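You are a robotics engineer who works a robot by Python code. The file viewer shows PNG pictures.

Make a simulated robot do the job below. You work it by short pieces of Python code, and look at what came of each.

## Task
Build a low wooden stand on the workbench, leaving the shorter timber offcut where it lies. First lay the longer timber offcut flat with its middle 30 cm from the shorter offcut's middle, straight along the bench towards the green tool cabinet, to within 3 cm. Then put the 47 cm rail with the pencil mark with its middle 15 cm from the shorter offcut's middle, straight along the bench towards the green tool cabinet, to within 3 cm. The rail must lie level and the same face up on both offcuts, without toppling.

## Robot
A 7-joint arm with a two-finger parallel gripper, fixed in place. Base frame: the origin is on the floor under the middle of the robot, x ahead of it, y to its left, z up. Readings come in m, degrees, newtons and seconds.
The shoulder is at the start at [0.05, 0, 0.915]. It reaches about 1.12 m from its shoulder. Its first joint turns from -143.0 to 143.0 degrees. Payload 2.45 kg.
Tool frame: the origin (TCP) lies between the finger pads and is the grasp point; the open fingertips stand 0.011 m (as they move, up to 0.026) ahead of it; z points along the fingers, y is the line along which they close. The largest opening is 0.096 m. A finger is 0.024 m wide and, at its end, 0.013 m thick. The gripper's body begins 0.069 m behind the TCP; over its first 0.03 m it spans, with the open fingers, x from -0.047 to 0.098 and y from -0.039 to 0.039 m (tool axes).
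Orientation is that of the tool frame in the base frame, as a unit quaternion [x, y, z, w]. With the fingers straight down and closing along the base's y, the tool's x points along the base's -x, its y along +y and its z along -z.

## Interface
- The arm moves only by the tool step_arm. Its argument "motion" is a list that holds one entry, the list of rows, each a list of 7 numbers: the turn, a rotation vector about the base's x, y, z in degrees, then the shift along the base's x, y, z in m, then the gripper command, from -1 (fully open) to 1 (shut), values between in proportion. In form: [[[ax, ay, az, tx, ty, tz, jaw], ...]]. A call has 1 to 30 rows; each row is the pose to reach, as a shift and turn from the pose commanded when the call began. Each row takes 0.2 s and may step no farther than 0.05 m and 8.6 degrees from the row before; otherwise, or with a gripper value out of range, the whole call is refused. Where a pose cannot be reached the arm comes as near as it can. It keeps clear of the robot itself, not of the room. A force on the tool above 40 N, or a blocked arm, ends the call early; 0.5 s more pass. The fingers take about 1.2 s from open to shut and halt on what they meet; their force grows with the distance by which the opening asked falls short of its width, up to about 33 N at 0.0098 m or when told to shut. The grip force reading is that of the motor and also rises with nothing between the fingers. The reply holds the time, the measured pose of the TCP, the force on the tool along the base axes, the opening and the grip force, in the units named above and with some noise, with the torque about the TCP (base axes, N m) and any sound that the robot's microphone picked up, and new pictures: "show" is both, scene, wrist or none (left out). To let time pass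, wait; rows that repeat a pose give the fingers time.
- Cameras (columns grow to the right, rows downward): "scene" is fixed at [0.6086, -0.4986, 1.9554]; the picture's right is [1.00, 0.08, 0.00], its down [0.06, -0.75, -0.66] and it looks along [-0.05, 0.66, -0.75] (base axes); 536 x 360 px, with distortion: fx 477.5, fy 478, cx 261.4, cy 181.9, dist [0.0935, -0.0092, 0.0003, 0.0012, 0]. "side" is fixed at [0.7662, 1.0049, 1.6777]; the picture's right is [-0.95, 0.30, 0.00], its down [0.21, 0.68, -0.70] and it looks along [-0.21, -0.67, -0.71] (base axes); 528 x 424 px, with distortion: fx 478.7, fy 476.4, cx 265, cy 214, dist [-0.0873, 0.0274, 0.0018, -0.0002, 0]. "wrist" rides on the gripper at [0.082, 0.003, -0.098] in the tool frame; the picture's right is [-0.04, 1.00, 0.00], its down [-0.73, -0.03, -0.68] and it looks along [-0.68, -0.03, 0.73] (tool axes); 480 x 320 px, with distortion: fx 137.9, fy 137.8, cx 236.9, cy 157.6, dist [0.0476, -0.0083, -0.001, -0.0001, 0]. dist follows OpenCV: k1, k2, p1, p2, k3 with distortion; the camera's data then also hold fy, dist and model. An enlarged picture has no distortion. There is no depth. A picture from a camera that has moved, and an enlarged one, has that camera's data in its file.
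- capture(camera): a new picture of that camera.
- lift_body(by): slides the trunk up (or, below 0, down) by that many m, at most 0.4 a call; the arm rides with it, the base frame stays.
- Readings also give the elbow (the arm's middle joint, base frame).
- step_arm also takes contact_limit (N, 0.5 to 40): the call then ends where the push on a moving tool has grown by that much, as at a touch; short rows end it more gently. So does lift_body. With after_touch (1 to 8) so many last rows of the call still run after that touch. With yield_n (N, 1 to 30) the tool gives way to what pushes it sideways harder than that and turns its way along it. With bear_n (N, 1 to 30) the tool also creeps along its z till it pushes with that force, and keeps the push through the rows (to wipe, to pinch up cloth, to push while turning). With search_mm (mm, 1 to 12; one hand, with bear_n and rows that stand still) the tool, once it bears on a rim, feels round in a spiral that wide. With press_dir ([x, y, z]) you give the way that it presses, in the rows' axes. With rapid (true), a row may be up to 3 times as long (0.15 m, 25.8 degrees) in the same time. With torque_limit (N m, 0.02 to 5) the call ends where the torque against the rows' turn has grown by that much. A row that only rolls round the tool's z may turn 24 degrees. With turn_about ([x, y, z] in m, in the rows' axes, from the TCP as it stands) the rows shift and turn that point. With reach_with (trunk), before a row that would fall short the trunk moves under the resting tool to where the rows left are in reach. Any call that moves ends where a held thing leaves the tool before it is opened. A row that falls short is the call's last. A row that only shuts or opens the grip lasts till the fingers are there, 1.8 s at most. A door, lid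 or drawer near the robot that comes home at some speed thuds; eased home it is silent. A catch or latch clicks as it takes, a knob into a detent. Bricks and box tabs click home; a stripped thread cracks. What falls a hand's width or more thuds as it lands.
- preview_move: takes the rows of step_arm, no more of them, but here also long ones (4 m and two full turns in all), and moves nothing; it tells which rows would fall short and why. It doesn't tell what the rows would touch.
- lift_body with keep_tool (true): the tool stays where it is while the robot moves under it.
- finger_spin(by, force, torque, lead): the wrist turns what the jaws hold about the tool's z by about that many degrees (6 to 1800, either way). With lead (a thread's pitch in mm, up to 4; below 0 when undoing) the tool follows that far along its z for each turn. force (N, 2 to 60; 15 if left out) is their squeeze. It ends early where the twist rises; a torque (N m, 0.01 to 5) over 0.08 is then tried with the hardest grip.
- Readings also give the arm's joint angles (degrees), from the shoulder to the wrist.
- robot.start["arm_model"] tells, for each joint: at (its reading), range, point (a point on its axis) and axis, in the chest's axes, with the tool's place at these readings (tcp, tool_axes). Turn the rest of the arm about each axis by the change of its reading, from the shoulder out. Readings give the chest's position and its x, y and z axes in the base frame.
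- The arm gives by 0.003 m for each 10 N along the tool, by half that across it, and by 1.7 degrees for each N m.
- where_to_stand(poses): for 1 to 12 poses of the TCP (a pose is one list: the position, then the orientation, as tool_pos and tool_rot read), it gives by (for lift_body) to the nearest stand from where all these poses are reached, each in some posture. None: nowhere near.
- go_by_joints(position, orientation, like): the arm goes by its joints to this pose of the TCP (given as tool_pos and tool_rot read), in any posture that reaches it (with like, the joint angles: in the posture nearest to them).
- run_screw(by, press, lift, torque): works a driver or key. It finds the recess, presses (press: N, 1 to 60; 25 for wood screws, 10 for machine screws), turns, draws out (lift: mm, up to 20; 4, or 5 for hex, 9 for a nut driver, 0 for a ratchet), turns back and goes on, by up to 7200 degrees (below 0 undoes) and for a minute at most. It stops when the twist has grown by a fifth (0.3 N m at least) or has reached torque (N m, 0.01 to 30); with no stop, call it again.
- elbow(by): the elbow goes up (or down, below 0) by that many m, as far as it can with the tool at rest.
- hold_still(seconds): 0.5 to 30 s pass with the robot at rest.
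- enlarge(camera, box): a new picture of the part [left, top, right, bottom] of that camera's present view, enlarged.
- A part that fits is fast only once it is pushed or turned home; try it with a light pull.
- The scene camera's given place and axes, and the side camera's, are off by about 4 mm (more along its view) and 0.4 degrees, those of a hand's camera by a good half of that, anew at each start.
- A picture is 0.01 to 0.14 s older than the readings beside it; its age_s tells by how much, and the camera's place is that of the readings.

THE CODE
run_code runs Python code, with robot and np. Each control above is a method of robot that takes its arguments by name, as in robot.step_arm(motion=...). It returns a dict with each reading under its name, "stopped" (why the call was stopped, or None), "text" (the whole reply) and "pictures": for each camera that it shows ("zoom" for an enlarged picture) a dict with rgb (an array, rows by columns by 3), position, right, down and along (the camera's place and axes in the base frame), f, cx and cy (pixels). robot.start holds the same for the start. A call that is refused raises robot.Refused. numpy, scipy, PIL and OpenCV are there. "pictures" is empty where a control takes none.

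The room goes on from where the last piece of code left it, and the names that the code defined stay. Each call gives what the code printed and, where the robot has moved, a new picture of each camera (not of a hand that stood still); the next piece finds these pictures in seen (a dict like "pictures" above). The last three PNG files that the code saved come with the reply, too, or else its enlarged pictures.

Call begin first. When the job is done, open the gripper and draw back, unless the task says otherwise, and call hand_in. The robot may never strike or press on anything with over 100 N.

Request:
begin()

```text
The code runs in /workdir/runs/start0.
clock: 0.0
tool_pos: [0.2722, 0.5178, 1.128]
tool_rot: [0.001, 1.0, -0.001, 0.0]
wrist_force: [-0.4, 0.4, 0.3]
moment: [-0.02, 0.01, 0.03]
finger_gap: 0.0961
grip_force: 0.0
joint angles: [-49.8, 11.0, -10.6, 11.6, 17.8, 32.8, 64.4]
elbow: [0.1737, 0.3099, 1.4062]
trunk travel left (down, up): [-0.575, 0.065]
chest position: [-0.0005, -0.0003, 1.0]
chest axes: [[1.0, -0.0004, 0.0], [0.0004, 1.0, -0.0003], [0.0, 0.0003, 1.0]]
at 0 s; pictures: scene, wrist, side
```

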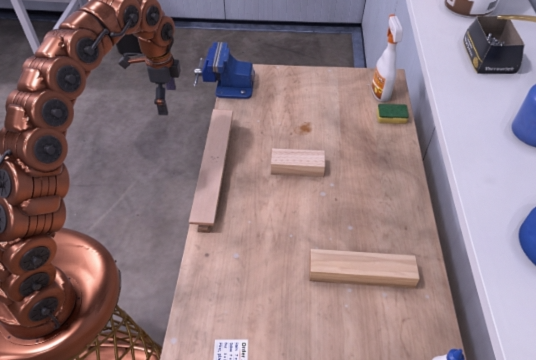

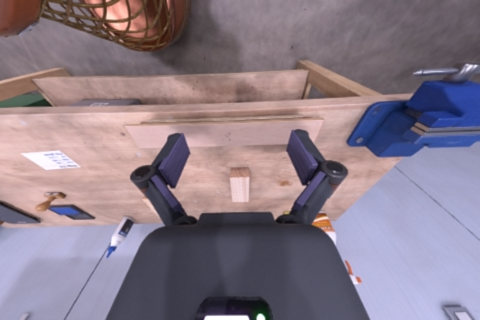

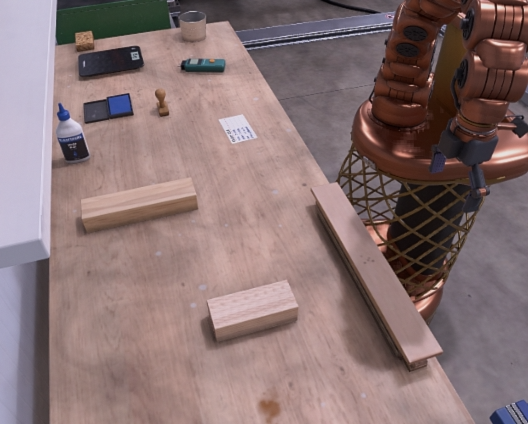

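```python
print(robot.start.keys())
for k,v in robot.start['pictures'].items():
    print(k,{a:b for a,b in v.items() if a!='rgb'})
print(robot.start['arm_model'])
r=robot.enlarge(camera='side',box=[290,160,470,390])
r=robot.enlarge(camera='scene',box=[160,90,340,250])
r=robot.enlarge(camera='scene',box=[290,220,440,310])
```

```text
dict_keys(['stopped', 'text', 'clock', 'tool_pos', 'tool_rot', 'wrist_force', 'moment', 'finger_gap', 'grip_force', 'joint angles', 'elbow', 'trunk travel left (down, up)', 'chest position', 'chest axes', 'pictures', 'arm_model'])
scene {'position': array([ 0.6086, -0.4986,  1.9554]), 'right': array([0.997 , 0.0777, 0.    ]), 'down': array([ 0.0582, -0.747 , -0.6623]), 'along': array([-0.0515,  0.6603, -0.7492]), 'f': 477.5, 'cx': 261.4, 'cy': 181.9, 'fy': 478.0, 'dist': array([ 0.0935, -0.0092,  0.0003,  0.0012,  0.    ]), 'model': 'radial', 'age_s': 0.107}
wrist {'position': array([0.1902, 0.5205, 1.2236]), 'right': array([ 0.04  ,  0.9992, -0.0011]), 'down': array([ 0.7334, -0.0286,  0.6792]), 'along': array([ 0.6786, -0.0279, -0.734 ]), 'f': 137.9, 'cx': 236.9, 'cy': 157.6, 'fy': 137.8, 'dist': array([ 0.0476, -0.0083, -0.001 , -0.0001,  0.    ]), 'model': 'radial', 'age_s': 0.031}
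side {'position': array([0.7662, 1.0049, 1.6777]), 'right': array([-0.9535,  0.3015,  0.    ]), 'down': array([ 0.2138,  0.6762, -0.705 ]), 'along': array([-0.2125, -0.6722, -0.7092]), 'f': 478.7, 'cx': 265.0, 'cy': 214.0, 'fy': 476.4, 'dist': array([-0.0873,  0.0274,  0.0018, -0.0002,  0.    ]), 'model': 'radial', 'age_s': 0.061}
{'at': [-49.77, 11.02, -10.58, 11.56, 17.79, 32.81, 64.44], 'range': [[-141.0, 141.0], [-24.0, 37.0], [-36.0, 36.0], [-17.0, 37.0], [-164.0, 164.0], [-39.0, 39.0], [-172.0, 172.0]], 'point': [[0.05, -0.0003, -0.0849], [0.0755, 0.0298, 0.1331], [0.1145, 0.0956, 0.2489], [0.1721, 0.3086, 0.4076], [0.2019, 0.3708, 0.4178], [0.2721, 0.5172, 0.3396], [0.2721, 0.5172, 0.2796]], 'axis': [[0.0, 0.0003, -1.0], [-2.2903, 1.9377, 0.0006], [1.0826, 1.28, -1.0907], [-3.3566, 1.8084, -1.2095], [0.4276, 0.8919, 0.1469], [-2.7051, 1.297, -0.0005], [0.0002, 0.0001, -1.0]], 'slides': [False, False, False, False, False, False, False], 'tcp': [0.2721, 0.5173, 0.128], 'tool_axes': [[-1.0, 0.0009, -0.0002], [0.0009, 1.0, 0.0001], [0.0002, 0.0001, -1.0]]}
at 0 s; pictures: 002_zoom.png, 003_zoom.png, 004_zoom.png
```

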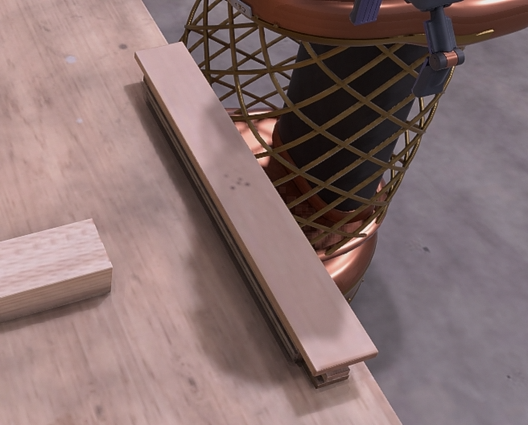

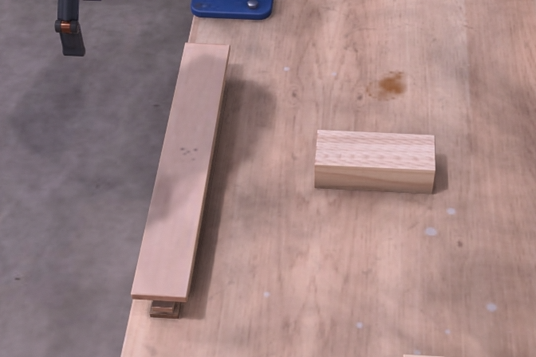

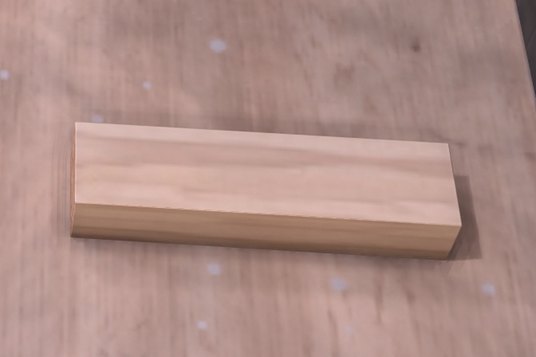

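```python
r=robot.enlarge(camera='side',box=[380,320,460,385])
r=robot.enlarge(camera='scene',box=[170,195,245,245])
r=robot.enlarge(camera='wrist',box=[110,90,340,220])
```

```text
at 0 s; pictures: 005_zoom.png, 006_zoom.png, 007_zoom.png
```

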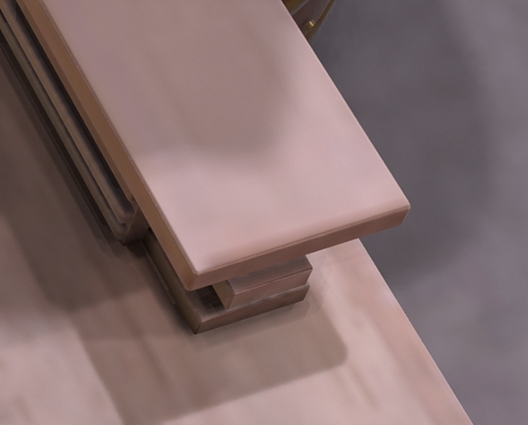

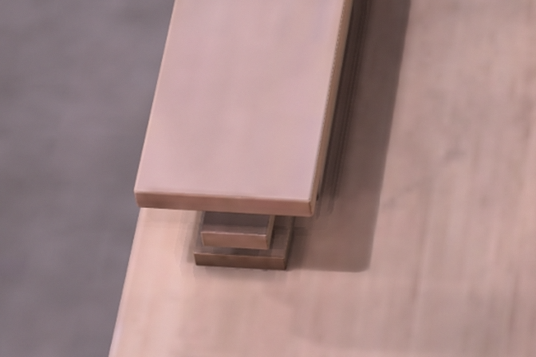

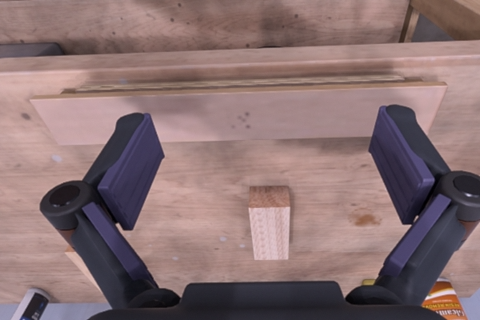

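```python
import cv2
from PIL import Image, ImageDraw
from scipy.spatial.transform import Rotation as Rot
np.set_printoptions(precision=4,suppress=True)
def K(c): return np.array([[c['f'],0,c['cx']],[0,c.get('fy',c['f']),c['cy']],[0,0,1.]])
def Rm(c):
    R=np.array([c['right'],c['down'],c['along']],float); u,s,vt=np.linalg.svd(R); return u@vt
def ray(c,uv):
    d=c.get('dist',None)
    p=cv2.undistortPoints(np.array([[uv]],float),K(c),None if d is None else np.array(d,float))[0,0]
    v=Rm(c).T@np.array([p[0],p[1],1.]); return np.array(c['position'],float),v/np.linalg.norm(v)
def onz(c,uv,z):
    o,v=ray(c,uv); return o+v*(z-o[2])/v[2]
def proj(c,P):
    P=np.atleast_2d(np.array(P,float)); X=(P-np.array(c['position']))@Rm(c).T
    d=c.get('dist',None)
    return cv2.projectPoints(X,np.zeros(3),np.zeros(3),K(c),np.zeros(5) if d is None else np.array(d,float))[0][:,0]
def tri(*obs):
    A=np.zeros((3,3));b=np.zeros(3);rs=[]
    for c,uv in obs:
        o,v=ray(c,uv);M=np.eye(3)-np.outer(v,v);A+=M;b+=M@o;rs.append((o,M))
    P=np.linalg.solve(A,b); return P,[round(float(np.linalg.norm(M@(P-o))),4) for o,M in rs]
Z={}
def zoom(name,cam,box):
    Z[name]=robot.enlarge(camera=cam,box=box)['pictures']['zoom']; return Z[name]
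S0=robot.start['pictures']
zoom('sh_side','side',[195,265,310,357])
zoom('sh_scene','scene',[255,135,345,195])
zoom('lo_side','side',[70,155,210,267])
print({a:b for a,b in Z['sh_side'].items() if a!='rgb'})
```

```text
{'position': array([0.7662, 1.0049, 1.6777]), 'right': array([-0.9535,  0.3015,  0.    ]), 'down': array([ 0.2138,  0.6762, -0.705 ]), 'along': array([-0.2125, -0.6722, -0.7092]), 'f': 2174.9, 'cx': 321.3, 'cy': -233.0, 'age_s': 0.061}
at 0 s; pictures: 008_zoom.png, 009_zoom.png, 010_zoom.png
```

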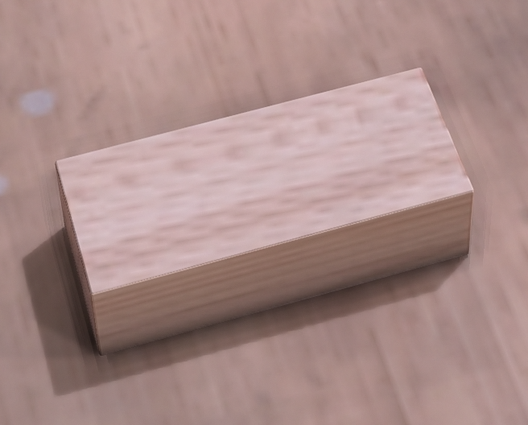

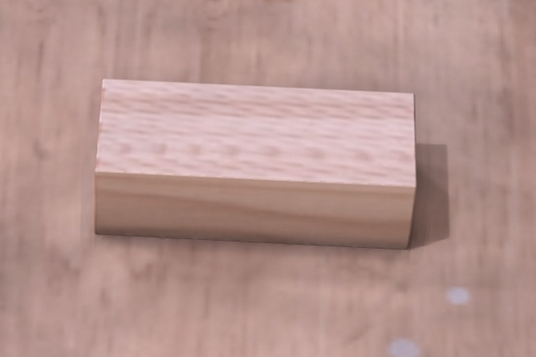

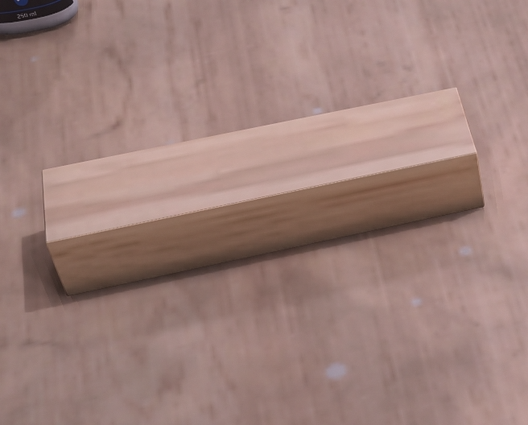

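```python
zoom('lo_scene','scene',[290,220,440,310])
zoom('ra_side','side',[290,160,470,390])
zoom('ra_scene','scene',[160,90,340,250])
a,b=Z['sh_scene'],Z['sh_side']
sh=[]
for n,(p,q) in {'-x+y':((103,79),(473,190)),'+x+y':((414,93),(93,293)),'+x-y':((416,186),(56,161)),'-x-y':((96,172),(422,68))}.items():
    P,e=tri((a,p),(b,q));sh.append(P);print('short',n,P,e)
sh=np.array(sh);print(sh.mean(0))
a,b=Z['lo_scene'],Z['lo_side']
lo=[]
for n,(p,q) in {'-x+y':((76,122),(477,153)),'+x+y':((448,143),(48,242)),'+x-y':((461,226),(42,169)),'-x-y':((75,203),(457,88))}.items():
    P,e=tri((a,p),(b,q));lo.append(P);print('long',n,P,e)
lo=np.array(lo);print(lo.mean(0))
a,b=Z['ra_scene'],Z['ra_side']
ra=[]
for n,(p,q) in {'-x+y':((185,43),(378,352)),'+x+y':((230,45),(314,372)),'+x-y':((186,298),(135,53)),'-x-y':((132,294),(183,42)),'mark':((188,152),(238,181))}.items():
    P,e=tri((a,p),(b,q));ra.append(P);print('rail',n,P,e)
ra=np.array(ra);print(ra[:4].mean(0))
for pts,n in((sh,'s'),(lo,'l'),(ra[:4],'r')):
    print(n,[np.linalg.norm(pts[i]-pts[(i+1)%4]).round(4) for i in range(4)])
```

```text
short -x+y [0.5584 0.5454 0.9294] [0.0021, 0.0021]
short +x+y [0.7169 0.5458 0.9306] [0.0022, 0.0022]
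short +x-y [0.7172 0.4809 0.9303] [0.0023, 0.0023]
short -x-y [0.5583 0.4805 0.9285] [0.0029, 0.0029]
[0.6377 0.5131 0.9297]
long -x+y [0.6775 0.1886 0.9301] [0.0037, 0.0037]
long +x+y [0.935  0.1892 0.9319] [0.0039, 0.0039]
long +x-y [0.9354 0.1236 0.9321] [0.0034, 0.0034]
long -x-y [0.6773 0.1235 0.9297] [0.0038, 0.0038]
[0.8063 0.1562 0.931 ]
rail -x+y [0.352  0.7117 0.9305] [0.0021, 0.0021]
rail +x+y [0.4195 0.7115 0.9307] [0.0014, 0.0014]
rail +x-y [0.419  0.2491 0.9308] [0.0038, 0.0038]
rail -x-y [0.3532 0.2497 0.9321] [0.0049, 0.0049]
rail mark [0.3885 0.4854 0.9348] [0.003, 0.003]
[0.3859 0.4805 0.931 ]
s [np.float64(0.1585), np.float64(0.0649), np.float64(0.1589), np.float64(0.0649)]
l [np.float64(0.2575), np.float64(0.0657), np.float64(0.2581), np.float64(0.0652)]
r [np.float64(0.0674), np.float64(0.4625), np.float64(0.0658), np.float64(0.462)]
at 0 s; pictures: 011_zoom.png, 012_zoom.png, 013_zoom.png
```

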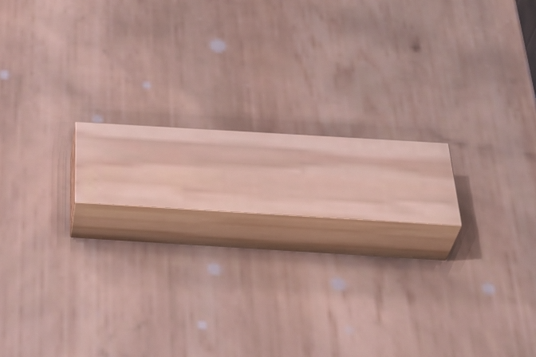

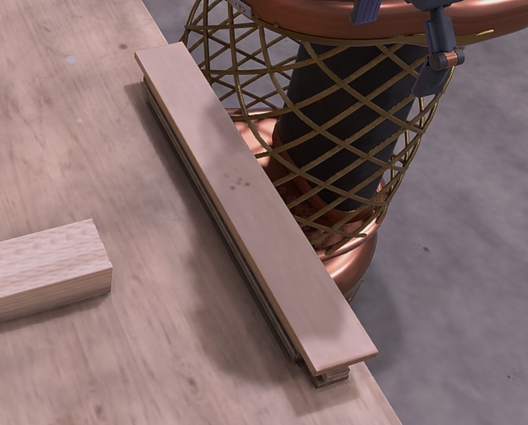

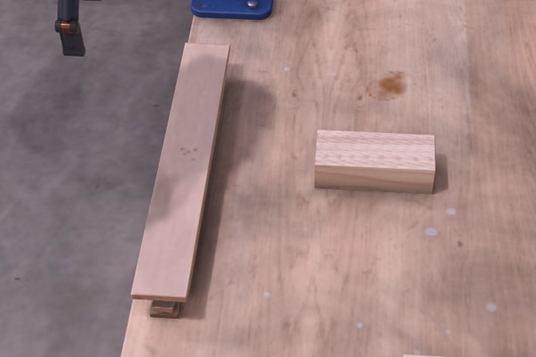

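```python
def vert(c,uv,xy):
    o,v=ray(c,uv); t=((np.array(xy)-o[:2])@v[:2])/(v[:2]@v[:2]); return o+t*v
print(vert(Z['sh_scene'],(95,234),sh[3,:2]),vert(Z['sh_scene'],(408,248),sh[2,:2]))
print(vert(Z['sh_side'],(102,354),sh[1,:2]),vert(Z['sh_side'],(468,254),sh[0,:2]))
print(vert(Z['lo_scene'],(71,236),lo[3,:2]),vert(Z['lo_scene'],(448,259),lo[2,:2]))
print(vert(Z['lo_side'],(68,294),lo[1,:2]),vert(Z['lo_side'],(484,205),lo[0,:2]))
print('spots',tri((Z['ra_scene'],(431,231)),(Z['sh_side'],(37,102))), tri((Z['lo_scene'],(217,46)),(Z['lo_side'],(336,371))))
zb=0.88
for uv in [(163,355),(189,226),(216,100)]: print('scene near edge',onz(S0['scene'],uv,zb))
for uv in [(473,422),(440,363),(329,181),(229,23)]: print('side near edge',onz(S0['side'],uv,zb))
for uv in [(405,69),(424,165),(462,345)]: print('scene far edge',onz(S0['scene'],uv,zb))
for uv in [(50,420),(49,270),(55,45)]: print('side far edge',onz(S0['side'],uv,zb))
zoom('e1','side',[380,320,460,385]);zoom('e2','scene',[170,195,245,245])
for uv in [(196,333),(304,300)]: print('foot +y',onz(Z['e1'],uv,zb))
for uv in [(195,265),(286,269)]: print('foot -y',onz(Z['e2'],uv,zb))
zoom('all','side',[0,0,264,212])
```

```text
[0.5612 0.4806 0.8816] [0.72   0.4806 0.8847]
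[0.7144 0.5461 0.8842] [0.5564 0.5463 0.8831]
[0.6817 0.1229 0.8859] [0.9394 0.1214 0.8924]
[0.9317 0.1886 0.8848] [0.674  0.189  0.8848]
spots (array([0.7154, 0.4148, 0.8837]), [0.0026, 0.0026]) (array([0.7881, 0.297 , 0.8831]), [0.0028, 0.0028])
scene near edge [ 0.354 -0.086  0.88 ]
scene near edge [0.3472 0.271  0.88  ]
scene near edge [0.3449 0.8209 0.88  ]
side near edge [0.3436 0.8232 0.88  ]
side near edge [0.3393 0.7103 0.88  ]
side near edge [0.3371 0.1848 0.88  ]
side near edge [ 0.3372 -0.831   0.88  ]
scene far edge [1.0254 1.0514 0.88  ]
scene far edge [1.0263 0.5568 0.88  ]
scene far edge [ 1.0253 -0.0062  0.88  ]
side far edge [1.0187 0.6064 0.88  ]
side far edge [1.0185 0.2708 0.88  ]
side far edge [ 1.0124 -0.859   0.88  ]
foot +y [0.4009 0.7077 0.88  ]
foot +y [0.3664 0.7081 0.88  ]
foot -y [0.3736 0.2522 0.88  ]
foot -y [0.4087 0.2531 0.88  ]
at 0 s; pictures: 014_zoom.png, 015_zoom.png, 016_zoom.png
```

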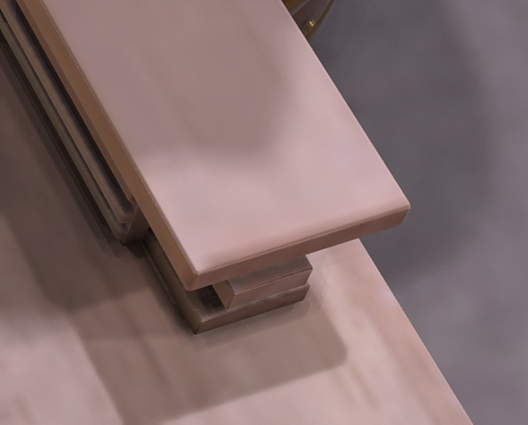

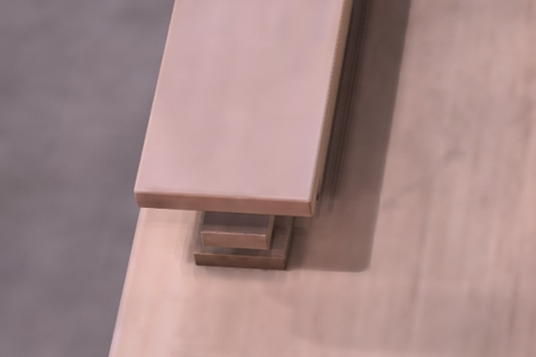

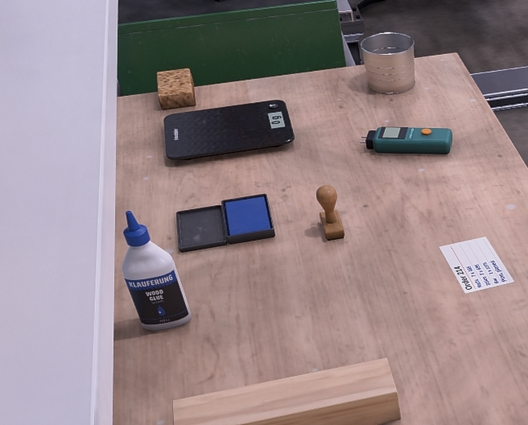

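```python
cur=dict(p=np.array(robot.start['tool_pos'],float),R=Rot.from_quat(robot.start['tool_rot']),jaw=-1.0)
def Rz(yaw): return Rot.from_euler('z',yaw,degrees=True)*Rot.from_quat([0,1,0,0])
def rows_to(p,R=None,jaw=None,step=0.03,astep=6,smooth=True,n=None):
    R=cur['R'] if R is None else R; jaw=cur['jaw'] if jaw is None else jaw
    d=np.array(p,float)-cur['p']; rv=(R*cur['R'].inv()).as_rotvec(degrees=True)
    k=1.5 if smooth else 1
    if n is None: n=int(max(2,np.ceil(k*np.linalg.norm(d)/step),np.ceil(k*np.linalg.norm(rv)/astep)))
    n=min(n,30)
    s=np.arange(1,n+1)/n
    if smooth: s=3*s**2-2*s**3
    return [[*(rv*t).tolist(),*(d*t).tolist(),float(jaw)] for t in s],R,jaw
def rep(r):
    print('stop:',r['stopped'],'pos',r['tool_pos'],'rot',r['tool_rot'],'F',r['wrist_force'],'M',r['moment'],'gap',r['finger_gap'],'grip',r['grip_force'],'q',r['joint angles'])
    for l in r['text'].split('\n'):
        if any(w in l.lower() for w in('sound','short','heard','micro')): print('  >>',l)
def move(p,R=None,jaw=None,step=0.03,astep=6,smooth=True,n=None,**kw):
    rows,R,jaw=rows_to(p,R,jaw,step,astep,smooth,n)
    r=robot.step_arm(motion=[rows],**kw)
    cur['jaw']=jaw
    if r['stopped']:
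        cur['p']=np.array(r['tool_pos'],float);cur['R']=Rot.from_quat(r['tool_rot'])
    else:
        cur['p']=np.array(p,float);cur['R']=R
    rep(r);return r
def pose(p,yaw): return [*p,*Rz(yaw).as_quat().tolist()]
for yaw in (90,-90):
    print(yaw,robot.where_to_stand(poses=[pose([0.386,0.48,0.915],yaw),pose([0.386,0.48,1.05],yaw),pose([0.638,0.363,1.05],yaw),pose([0.638,0.363,0.96],yaw)])['text'])
print(robot.where_to_stand(poses=[pose([0.806,0.156,0.912],0),pose([0.806,0.156,1.05],0),pose([0.638,0.213,0.912],0)])['text'])
rows,_,_=rows_to([0.806,0.156,1.08],Rz(0))
print(robot.preview_move(motion=[rows])['text'])
def plane(c,a,b):
    o,v=ray(c,a);_,w=ray(c,b);n=np.cross(v,w);return n/np.linalg.norm(n),o
n1,o1=plane(S0['scene'],(412,25),(508,355));n2,o2=plane(S0['side'],(52,10),(42,235))
for y in(0,0.5): print('counter edge',np.linalg.solve(np.array([n1,n2,[0,1,0]]),[n1@o1,n2@o2,y]))
zoom('paper','side',[205,105,270,157])
```

```text
90 by: 0.0
-90 by: 0.0
by: None
would fall short: row 21, 22, 23, 24, 25, 26, 27, 28, 29, 30 (row 21: joint 6 at its end (1 is at the shoulder); short by 0.018 m and 0.0 degrees; no clear posture reaches the last pose from here; it does with the tool turned by [21.0, -21.0, 0.0] degrees about the base axes; with reach_with the robot looks for a place from which the rows are in reach)
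counter edge [0.8355 0.     1.4638]
counter edge [0.8693 0.5    1.3695]
at 0 s; pictures: scene, wrist, side, 021_zoom.png
```

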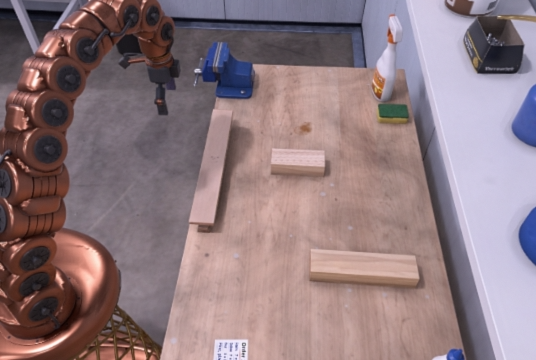

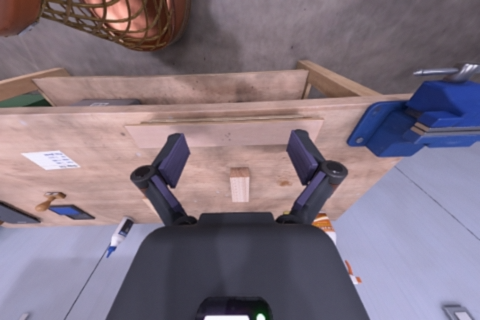

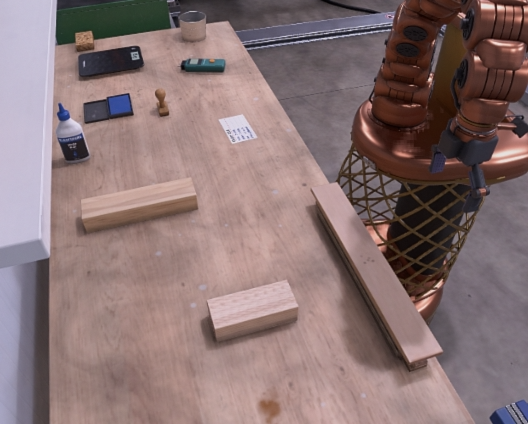

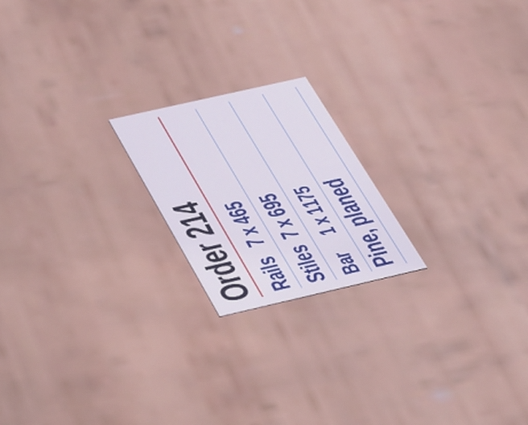

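```python
def Rp(pitch,yaw=0): return Rot.from_euler('z',yaw,degrees=True)*Rot.from_euler('y',-pitch,degrees=True)*Rot.from_quat([0,1,0,0])
print(Rp(20).apply([0,0,1]))
for pitch in (0,10,15,20,25,30):
    out=[]
    for p in ([0.806,0.156,0.912],[0.806,0.156,0.97],[0.806,0.156,1.03],[0.638,0.213,0.912],[0.638,0.213,1.03]):
        out.append(robot.where_to_stand(poses=[[*p,*Rp(pitch).as_quat().tolist()]])['text'])
    print(pitch,out)
zoom('shelf1','side',[0,150,150,290]);zoom('shelf2','scene',[356,0,536,180]);zoom('shelf3','scene',[356,180,536,360])
```

```text
[ 0.342   0.     -0.9397]
0 ['by: None', 'by: None', 'by: None', 'by: 0.0', 'by: 0.0']
10 ['by: 0.0', 'by: 0.0', 'by: None', 'by: 0.0', 'by: 0.0']
15 ['by: 0.0', 'by: 0.0', 'by: 0.0', 'by: 0.0', 'by: 0.0']
20 ['by: 0.0', 'by: 0.0', 'by: 0.0', 'by: 0.0', 'by: 0.0']
25 ['by: 0.0', 'by: 0.0', 'by: 0.0', 'by: 0.0', 'by: 0.0']
30 ['by: 0.0', 'by: 0.0', 'by: 0.0', 'by: 0.0', 'by: 0.0']
at 0 s; pictures: scene, wrist, side, 053_zoom.png, 054_zoom.png, 055_zoom.png
```

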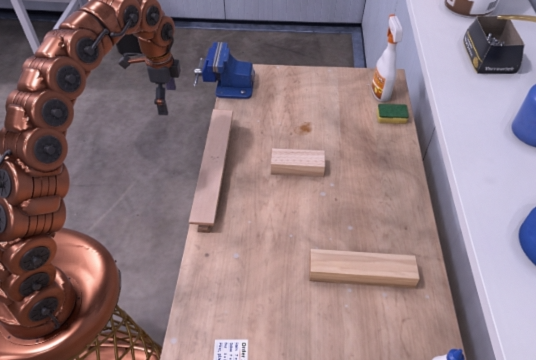

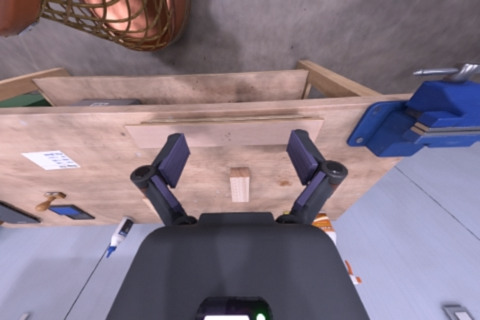

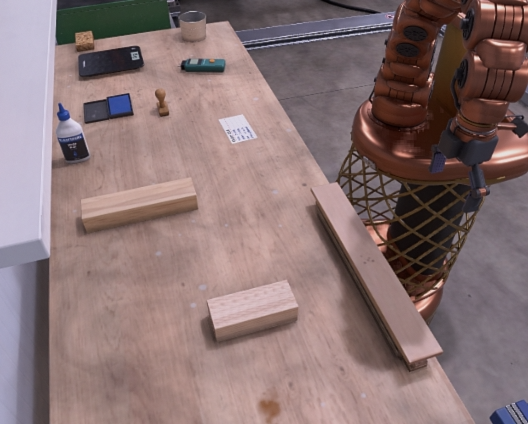

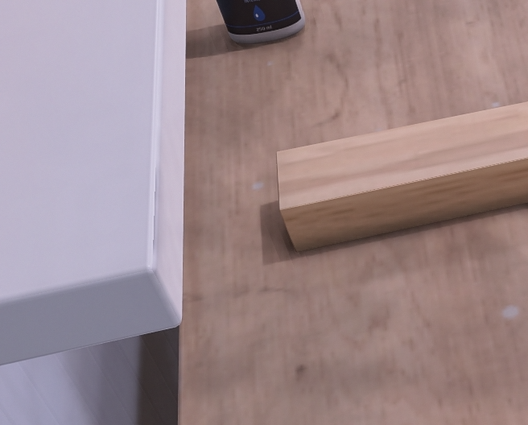

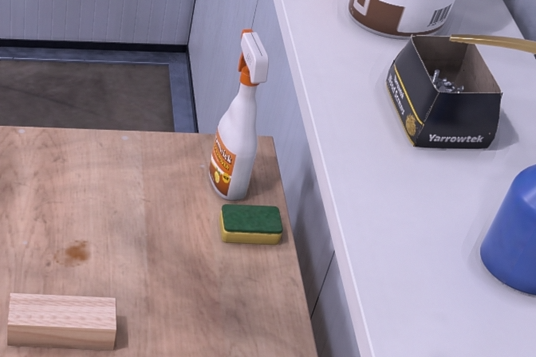

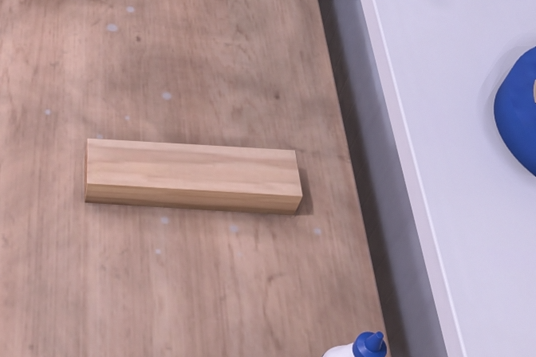

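```python
n1,o1=plane(Z['shelf3'],(374,0),(463,357));n2,o2=plane(Z['shelf1'],(162,0),(152,270))
for y in(0,0.5): print('shelf edge',np.linalg.solve(np.array([n1,n2,[0,1,0]]),[n1@o1,n2@o2,y]))
rows,_,_=rows_to([0.76,0.156,1.04],Rp(20),step=0.035)
t=robot.preview_move(motion=[rows])['text'];print(t)
if 'would fall short: row' not in t:
    r=move([0.76,0.156,1.04],Rp(20),step=0.035);print(r['text'])
```

```text
shelf edge [0.8268 0.     1.4859]
shelf edge [0.8377 0.5    1.4634]
every row is in reach
stop: None pos [0.7601, 0.1551, 1.0391] rot [-0.001, 0.985, 0.0, 0.173] F [0.2, 1.0, 0.8] M [-0.06, -0.01, 0.0] gap 0.0961 grip 0.0 q [-17.1, 16.8, 1.9, 10.5, -7.5, 22.8, 15.3]
clock: 5.8
tool_pos: [0.7601, 0.1551, 1.0391]
tool_rot: [-0.001, 0.985, 0.0, 0.173]
wrist_force: [0.2, 1.0, 0.8]
moment: [-0.06, -0.01, 0.0]
finger_gap: 0.0961
grip_force: 0.0
joint angles: [-17.1, 16.8, 1.9, 10.5, -7.5, 22.8, 15.3]
elbow: [0.4536, 0.105, 1.3267]
joints allow a turn about the tool's z of: [170.0, -180.0]
trunk travel left (down, up): [-0.575, 0.065]
chest position: [-0.0004, -0.0005, 1.0]
chest axes: [[1.0, 0.0, -0.0001], [0.0, 1.0, -0.0001], [0.0001, 0.0001, 1.0]]
at 6 s; pictures: scene, wrist, side
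```

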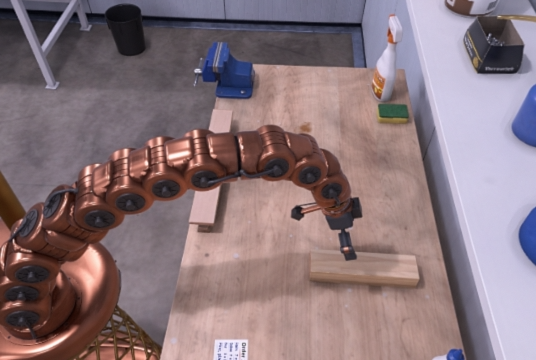

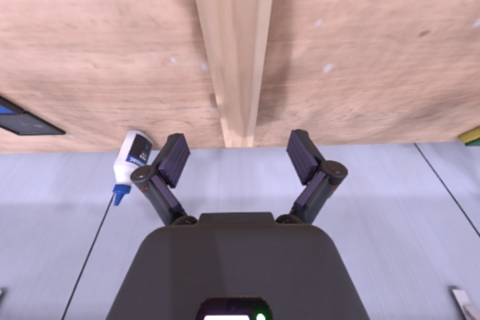

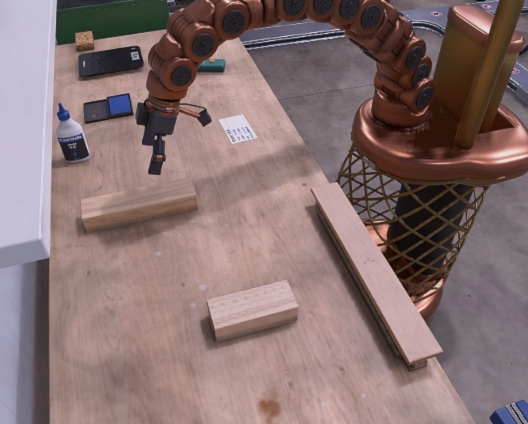

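```python
def overlay(c,polys,name,scale=2):
    im=Image.fromarray(c['rgb']).resize((c['rgb'].shape[1]*scale,c['rgb'].shape[0]*scale),Image.LANCZOS);d=ImageDraw.Draw(im)
    for P in polys:
        P=np.array(P)
        for i in range(len(P)):
            L=np.linspace(P[i],P[(i+1)%len(P)],20)
            ok=(L-np.array(c['position']))@np.array(c['along'])>0.02
            if ok.sum()>1:
                uv=(proj(c,L[ok])+0.5)*scale-0.5; d.line([tuple(x) for x in uv],fill=(0,255,0),width=1)
    im.save(name)
r=move([0.78,0.156,1.01],Rp(15))
c=robot.capture(camera='wrist')['pictures']['wrist']
overlay(c,[lo],'ov.png')
```

```text
stop: None pos [0.7794, 0.1564, 1.0093] rot [-0.001, 0.991, 0.0, 0.13] F [0.3, 0.1, 0.1] M [0.01, -0.06, 0.01] gap 0.0961 grip 0.1 q [-17.3, 20.2, 2.5, 6.2, -5.7, 26.6, 12.8]
at 7 s; pictures: scene, wrist, side, ov.png
```

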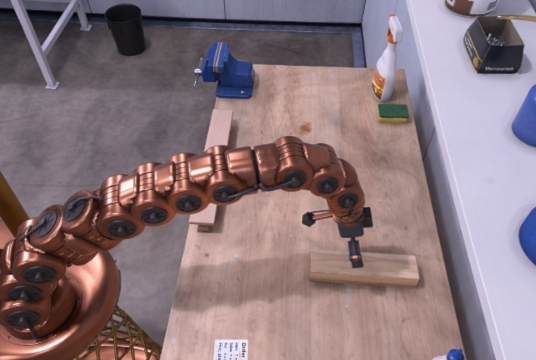

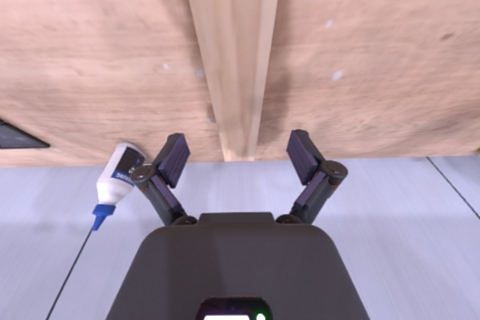

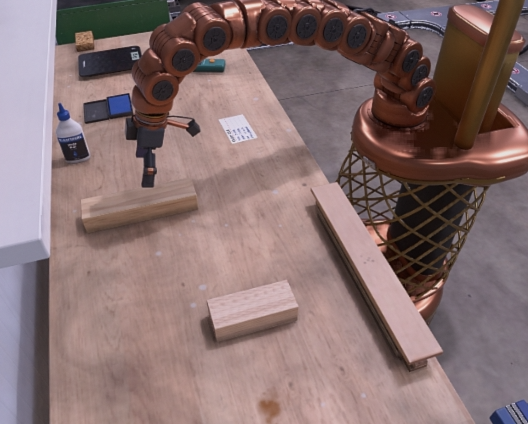

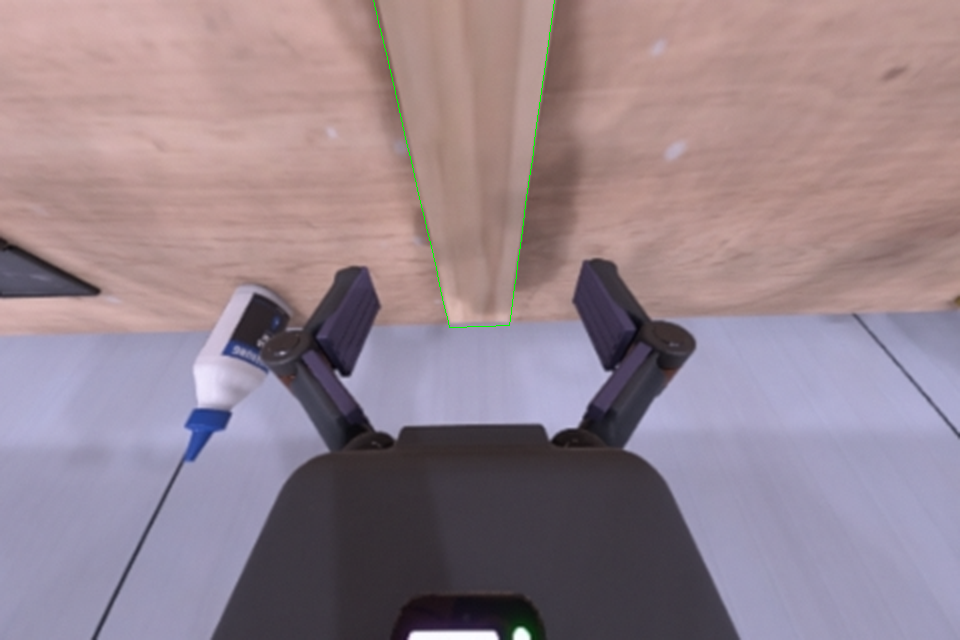

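```python
r=move([0.805,0.156,0.965])
r=robot.hold_still(seconds=1.0);rep(r);F0=np.array(r['wrist_force']);M0=np.array(r['moment'])
r=move([0.805,0.156,0.913],contact_limit=6)
zoom('g','side',[70,130,210,242])
```

```text
stop: None pos [0.8046, 0.156, 0.9656] rot [-0.001, 0.991, 0.0, 0.13] F [-0.6, 0.1, 0.2] M [-0.02, -0.04, 0.0] gap 0.0961 grip 0.2 q [-16.9, 23.0, 2.7, 3.9, -4.9, 26.9, 11.8]
stop: None pos [0.8044, 0.156, 0.9654] rot [-0.001, 0.991, 0.0, 0.13] F [-1.2, -0.3, -0.2] M [0.01, -0.03, 0.0] gap 0.0961 grip 0.1 q [-16.9, 22.9, 2.7, 4.0, -4.9, 26.8, 11.8]
stop: None pos [0.8064, 0.1555, 0.9126] rot [-0.001, 0.991, 0.0, 0.13] F [-0.4, -0.4, 0.0] M [-0.02, 0.01, -0.01] gap 0.0961 grip 0.0 q [-16.9, 23.5, 2.8, 5.7, -4.9, 24.0, 12.3]
at 11 s; pictures: scene, wrist, side, 066_zoom.png
```

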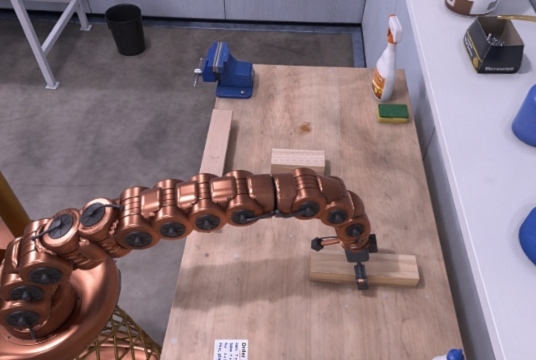

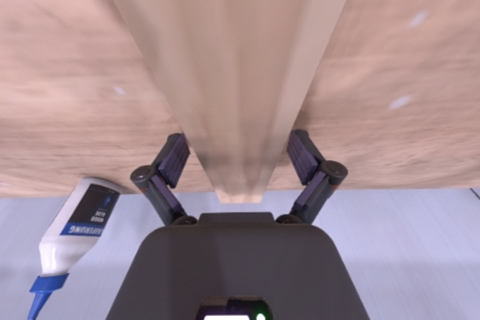

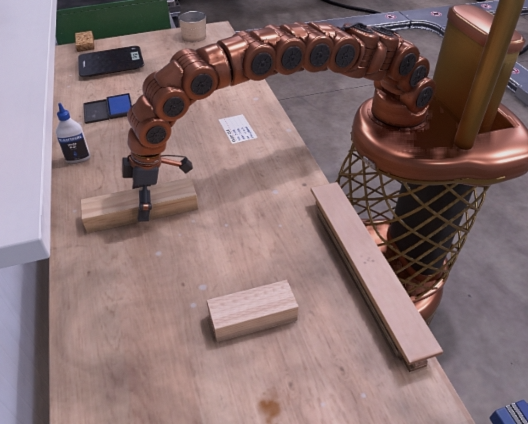

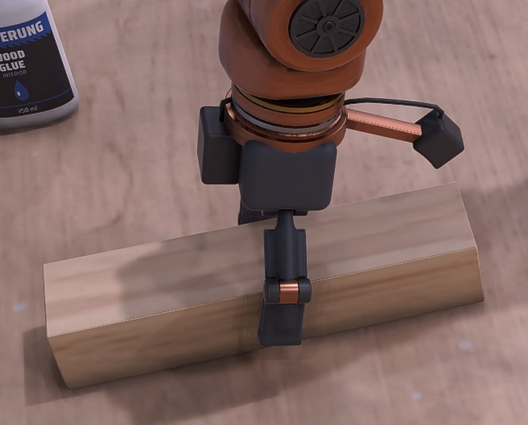

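```python
def grip(j,n=6):
    r=robot.step_arm(motion=[[[0,0,0,0,0,0,float(j)]]*n]);cur['jaw']=j;rep(r);return r
r=grip(1)
r=move([0.805,0.156,0.935],step=0.006)
r=robot.hold_still(seconds=1.5);rep(r)
zoom('g','side',[70,130,210,242]);zoom('g2','scene',[290,220,440,310])
```

```text
stop: None pos [0.8066, 0.1552, 0.9125] rot [-0.001, 0.992, 0.0, 0.129] F [0.3, 0.1, -0.6] M [-0.01, -0.1, -0.04] gap 0.066 grip 31.7 q [-16.9, 23.5, 2.8, 5.6, -4.9, 24.1, 12.3]
stop: None pos [0.8065, 0.1562, 0.9322] rot [0.0, 0.992, 0.001, 0.129] F [-0.7, -0.5, -4.1] M [0.03, 0.01, 0.02] gap 0.066 grip 31.8 q [-16.8, 23.2, 2.6, 5.0, -4.8, 25.2, 12.2]
stop: None pos [0.8067, 0.1562, 0.9326] rot [0.0, 0.992, 0.001, 0.13] F [-0.2, 0.4, -4.4] M [0.0, 0.0, -0.03] gap 0.066 grip 32.3 q [-16.8, 23.2, 2.6, 5.0, -4.9, 25.2, 12.3]
at 16 s; pictures: scene, wrist, side, 071_zoom.png, 072_zoom.png
```

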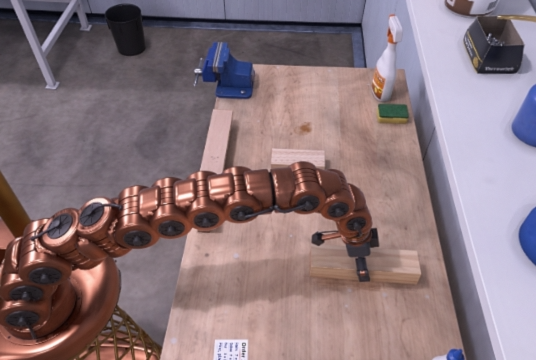

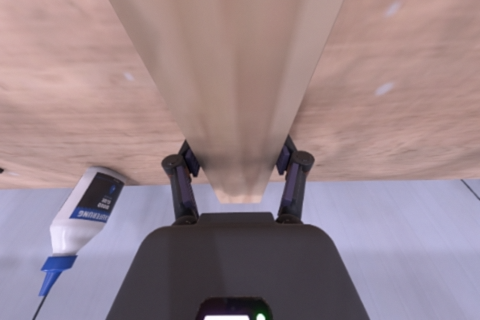

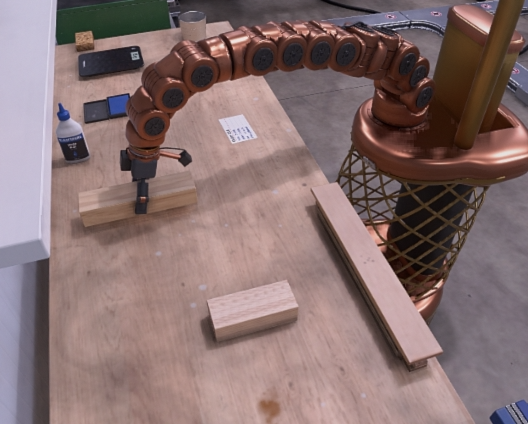

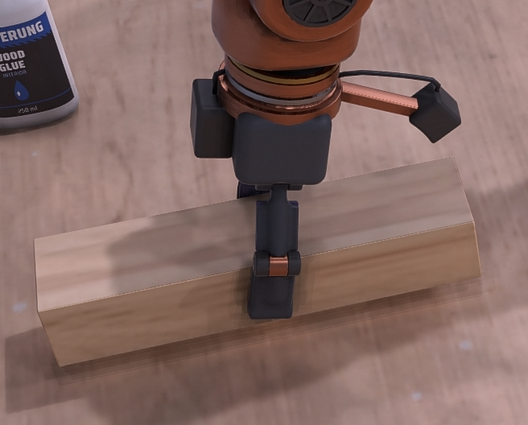

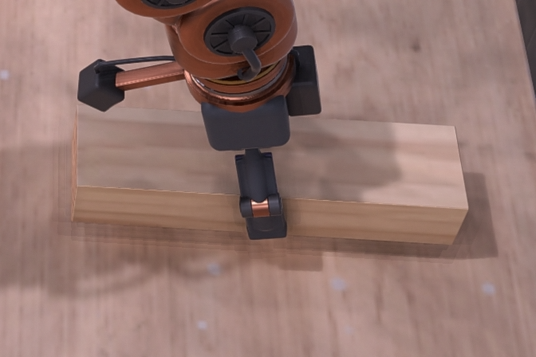

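```python
r=move([0.805,0.156,0.955],step=0.01)
rows,_,_=rows_to([0.638,0.213,0.955],step=0.015);print(robot.preview_move(motion=[rows])['text'])
r=move([0.638,0.213,0.955],step=0.015)
r=move([0.638,0.213,0.925],step=0.01)
r=robot.hold_still(seconds=0.8);rep(r)
r=move([0.638,0.213,0.908],step=0.002,smooth=False,contact_limit=4)
r=robot.hold_still(seconds=0.8);rep(r)
zoom('g','side',[130,130,300,266])
```

```text
stop: None pos [0.8057, 0.1561, 0.9557] rot [0.0, 0.992, 0.001, 0.13] F [-1.2, -0.4, -4.5] M [-0.01, 0.03, 0.03] gap 0.066 grip 32.4 q [-16.7, 23.0, 2.5, 4.4, -4.8, 26.2, 12.1]
every row is in reach
stop: None pos [0.6397, 0.2138, 0.9547] rot [0.0, 0.992, 0.001, 0.13] F [0.5, 0.5, -4.2] M [-0.02, 0.0, 0.01] gap 0.066 grip 31.7 q [-22.4, 13.0, 0.0, 19.9, -7.5, 15.9, 26.8]
stop: None pos [0.6367, 0.2131, 0.923] rot [0.0, 0.992, 0.001, 0.13] F [-0.4, -0.6, -4.4] M [0.01, 0.0, -0.01] gap 0.066 grip 31.9 q [-22.0, 13.7, -0.4, 20.6, -7.3, 14.3, 27.4]
stop: None pos [0.6366, 0.2131, 0.923] rot [0.0, 0.992, 0.001, 0.13] F [-0.1, -0.5, -3.8] M [-0.01, 0.03, 0.01] gap 0.066 grip 32.0 q [-22.0, 13.7, -0.4, 20.6, -7.3, 14.3, 27.4]
stop: stopped in row 9: the force on the tool changed by as much as was asked; the commanded pose now lies on the row's line, as far along as the tool got pos [0.6398, 0.2119, 0.9124] rot [0.0, 0.991, 0.0, 0.131] F [-0.9, -0.5, -2.0] M [0.07, -0.2, 0.02] gap 0.066 grip 32.3 q [-21.8, 14.0, -0.6, 20.8, -7.3, 13.8, 27.6]
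stop: None pos [0.6399, 0.2119, 0.9124] rot [0.0, 0.991, 0.0, 0.131] F [-0.5, 0.1, -2.8] M [0.03, -0.17, 0.0] gap 0.066 grip 32.4 q [-21.8, 14.0, -0.6, 20.8, -7.3, 13.7, 27.6]
at 27 s; pictures: scene, wrist, side, 081_zoom.png
```

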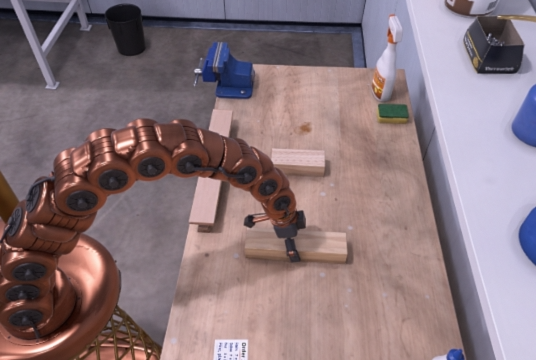

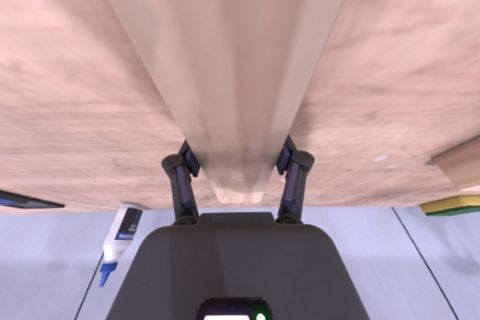

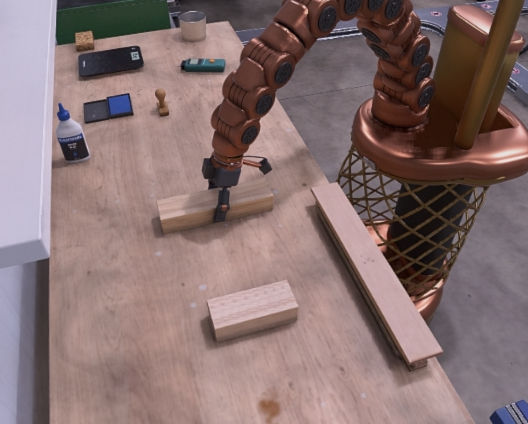

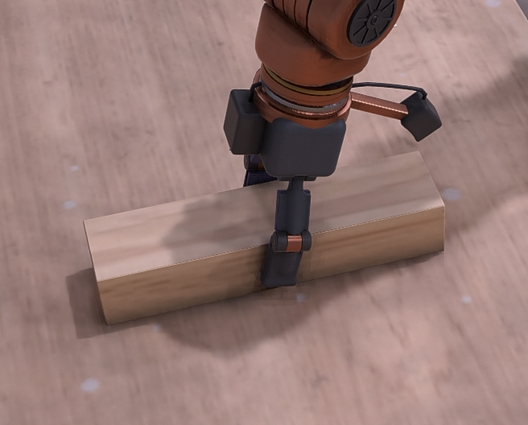

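```python
r=move(cur['p']+[0,0,-0.0012],n=3)
r=robot.hold_still(seconds=0.6);rep(r)
rows=[[0,0,0,0,0,0,j] for j in (-0.2,-0.3,-0.4,-0.5,-0.7,-1,-1,-1)]
r=robot.step_arm(motion=[rows]);cur['jaw']=-1;rep(r)
r=move(cur['p']+[-0.01,0,0.06],step=0.012)
r=move([0.56,0.30,1.12],Rz(0))
```

```text
stop: None pos [0.6399, 0.212, 0.9124] rot [0.0, 0.991, 0.0, 0.131] F [-1.6, -0.4, 0.8] M [-0.16, 0.26, 0.23] gap 0.066 grip 32.3 q [-21.8, 14.0, -0.6, 20.8, -7.3, 13.7, 27.6]
stop: None pos [0.6399, 0.2119, 0.9124] rot [-0.001, 0.991, 0.001, 0.132] F [0.4, -0.5, -3.9] M [-0.02, -0.09, 0.03] gap 0.066 grip 32.6 q [-21.8, 14.0, -0.6, 20.8, -7.3, 13.7, 27.7]
stop: None pos [0.6378, 0.2127, 0.9119] rot [-0.002, 0.991, 0.0, 0.131] F [0.4, 0.6, 1.1] M [0.01, -0.03, 0.02] gap 0.0959 grip 0.0 q [-21.8, 14.0, -0.7, 20.8, -7.3, 13.6, 27.7]
stop: None pos [0.6285, 0.2126, 0.9721] rot [-0.002, 0.991, 0.0, 0.131] F [0.3, -0.2, -0.8] M [0.01, 0.03, 0.02] gap 0.0959 grip 0.0 q [-22.4, 12.1, -0.5, 20.3, -6.7, 16.3, 26.8]
stop: None pos [0.5581, 0.3007, 1.1208] rot [-0.001, 1.0, 0.0, -0.001] F [0.3, -0.6, -1.0] M [0.0, 0.05, 0.02] gap 0.0959 grip 0.1 q [-29.8, 13.2, -0.5, 10.1, 0.9, 33.4, 30.5]
at 35 s; pictures: scene, wrist, side
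```

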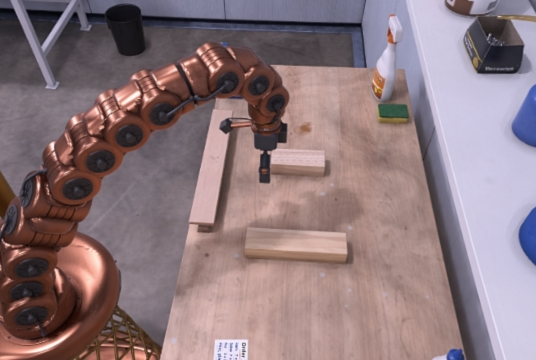

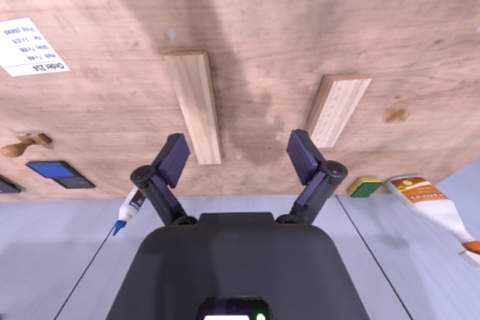

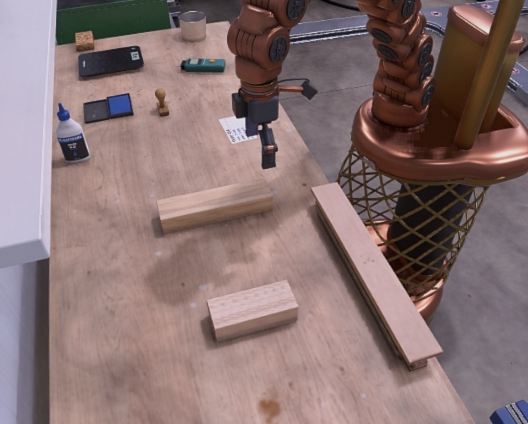

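```python
zoom('lo2_scene','scene',[225,200,375,300]);zoom('lo2_side','side',[145,155,285,267])
overlay(seen['wrist'],[sh,lo-lo.mean(0)*[1,1,0]+[0.638,0.213,0]],'ov.png')
for yaw in (90,-90):
    rows,_,_=rows_to([0.386,0.48,1.05],Rz(yaw));print(yaw,robot.preview_move(motion=[rows])['text'])
Image.fromarray(Z['lo2_scene']['rgb']).save('a.png');Image.fromarray(Z['lo2_side']['rgb']).save('b.png')
```

```text
90 every row is in reach
-90 every row is in reach
at 35 s; pictures: scene, wrist, side, ov.png, a.png, b.png
```

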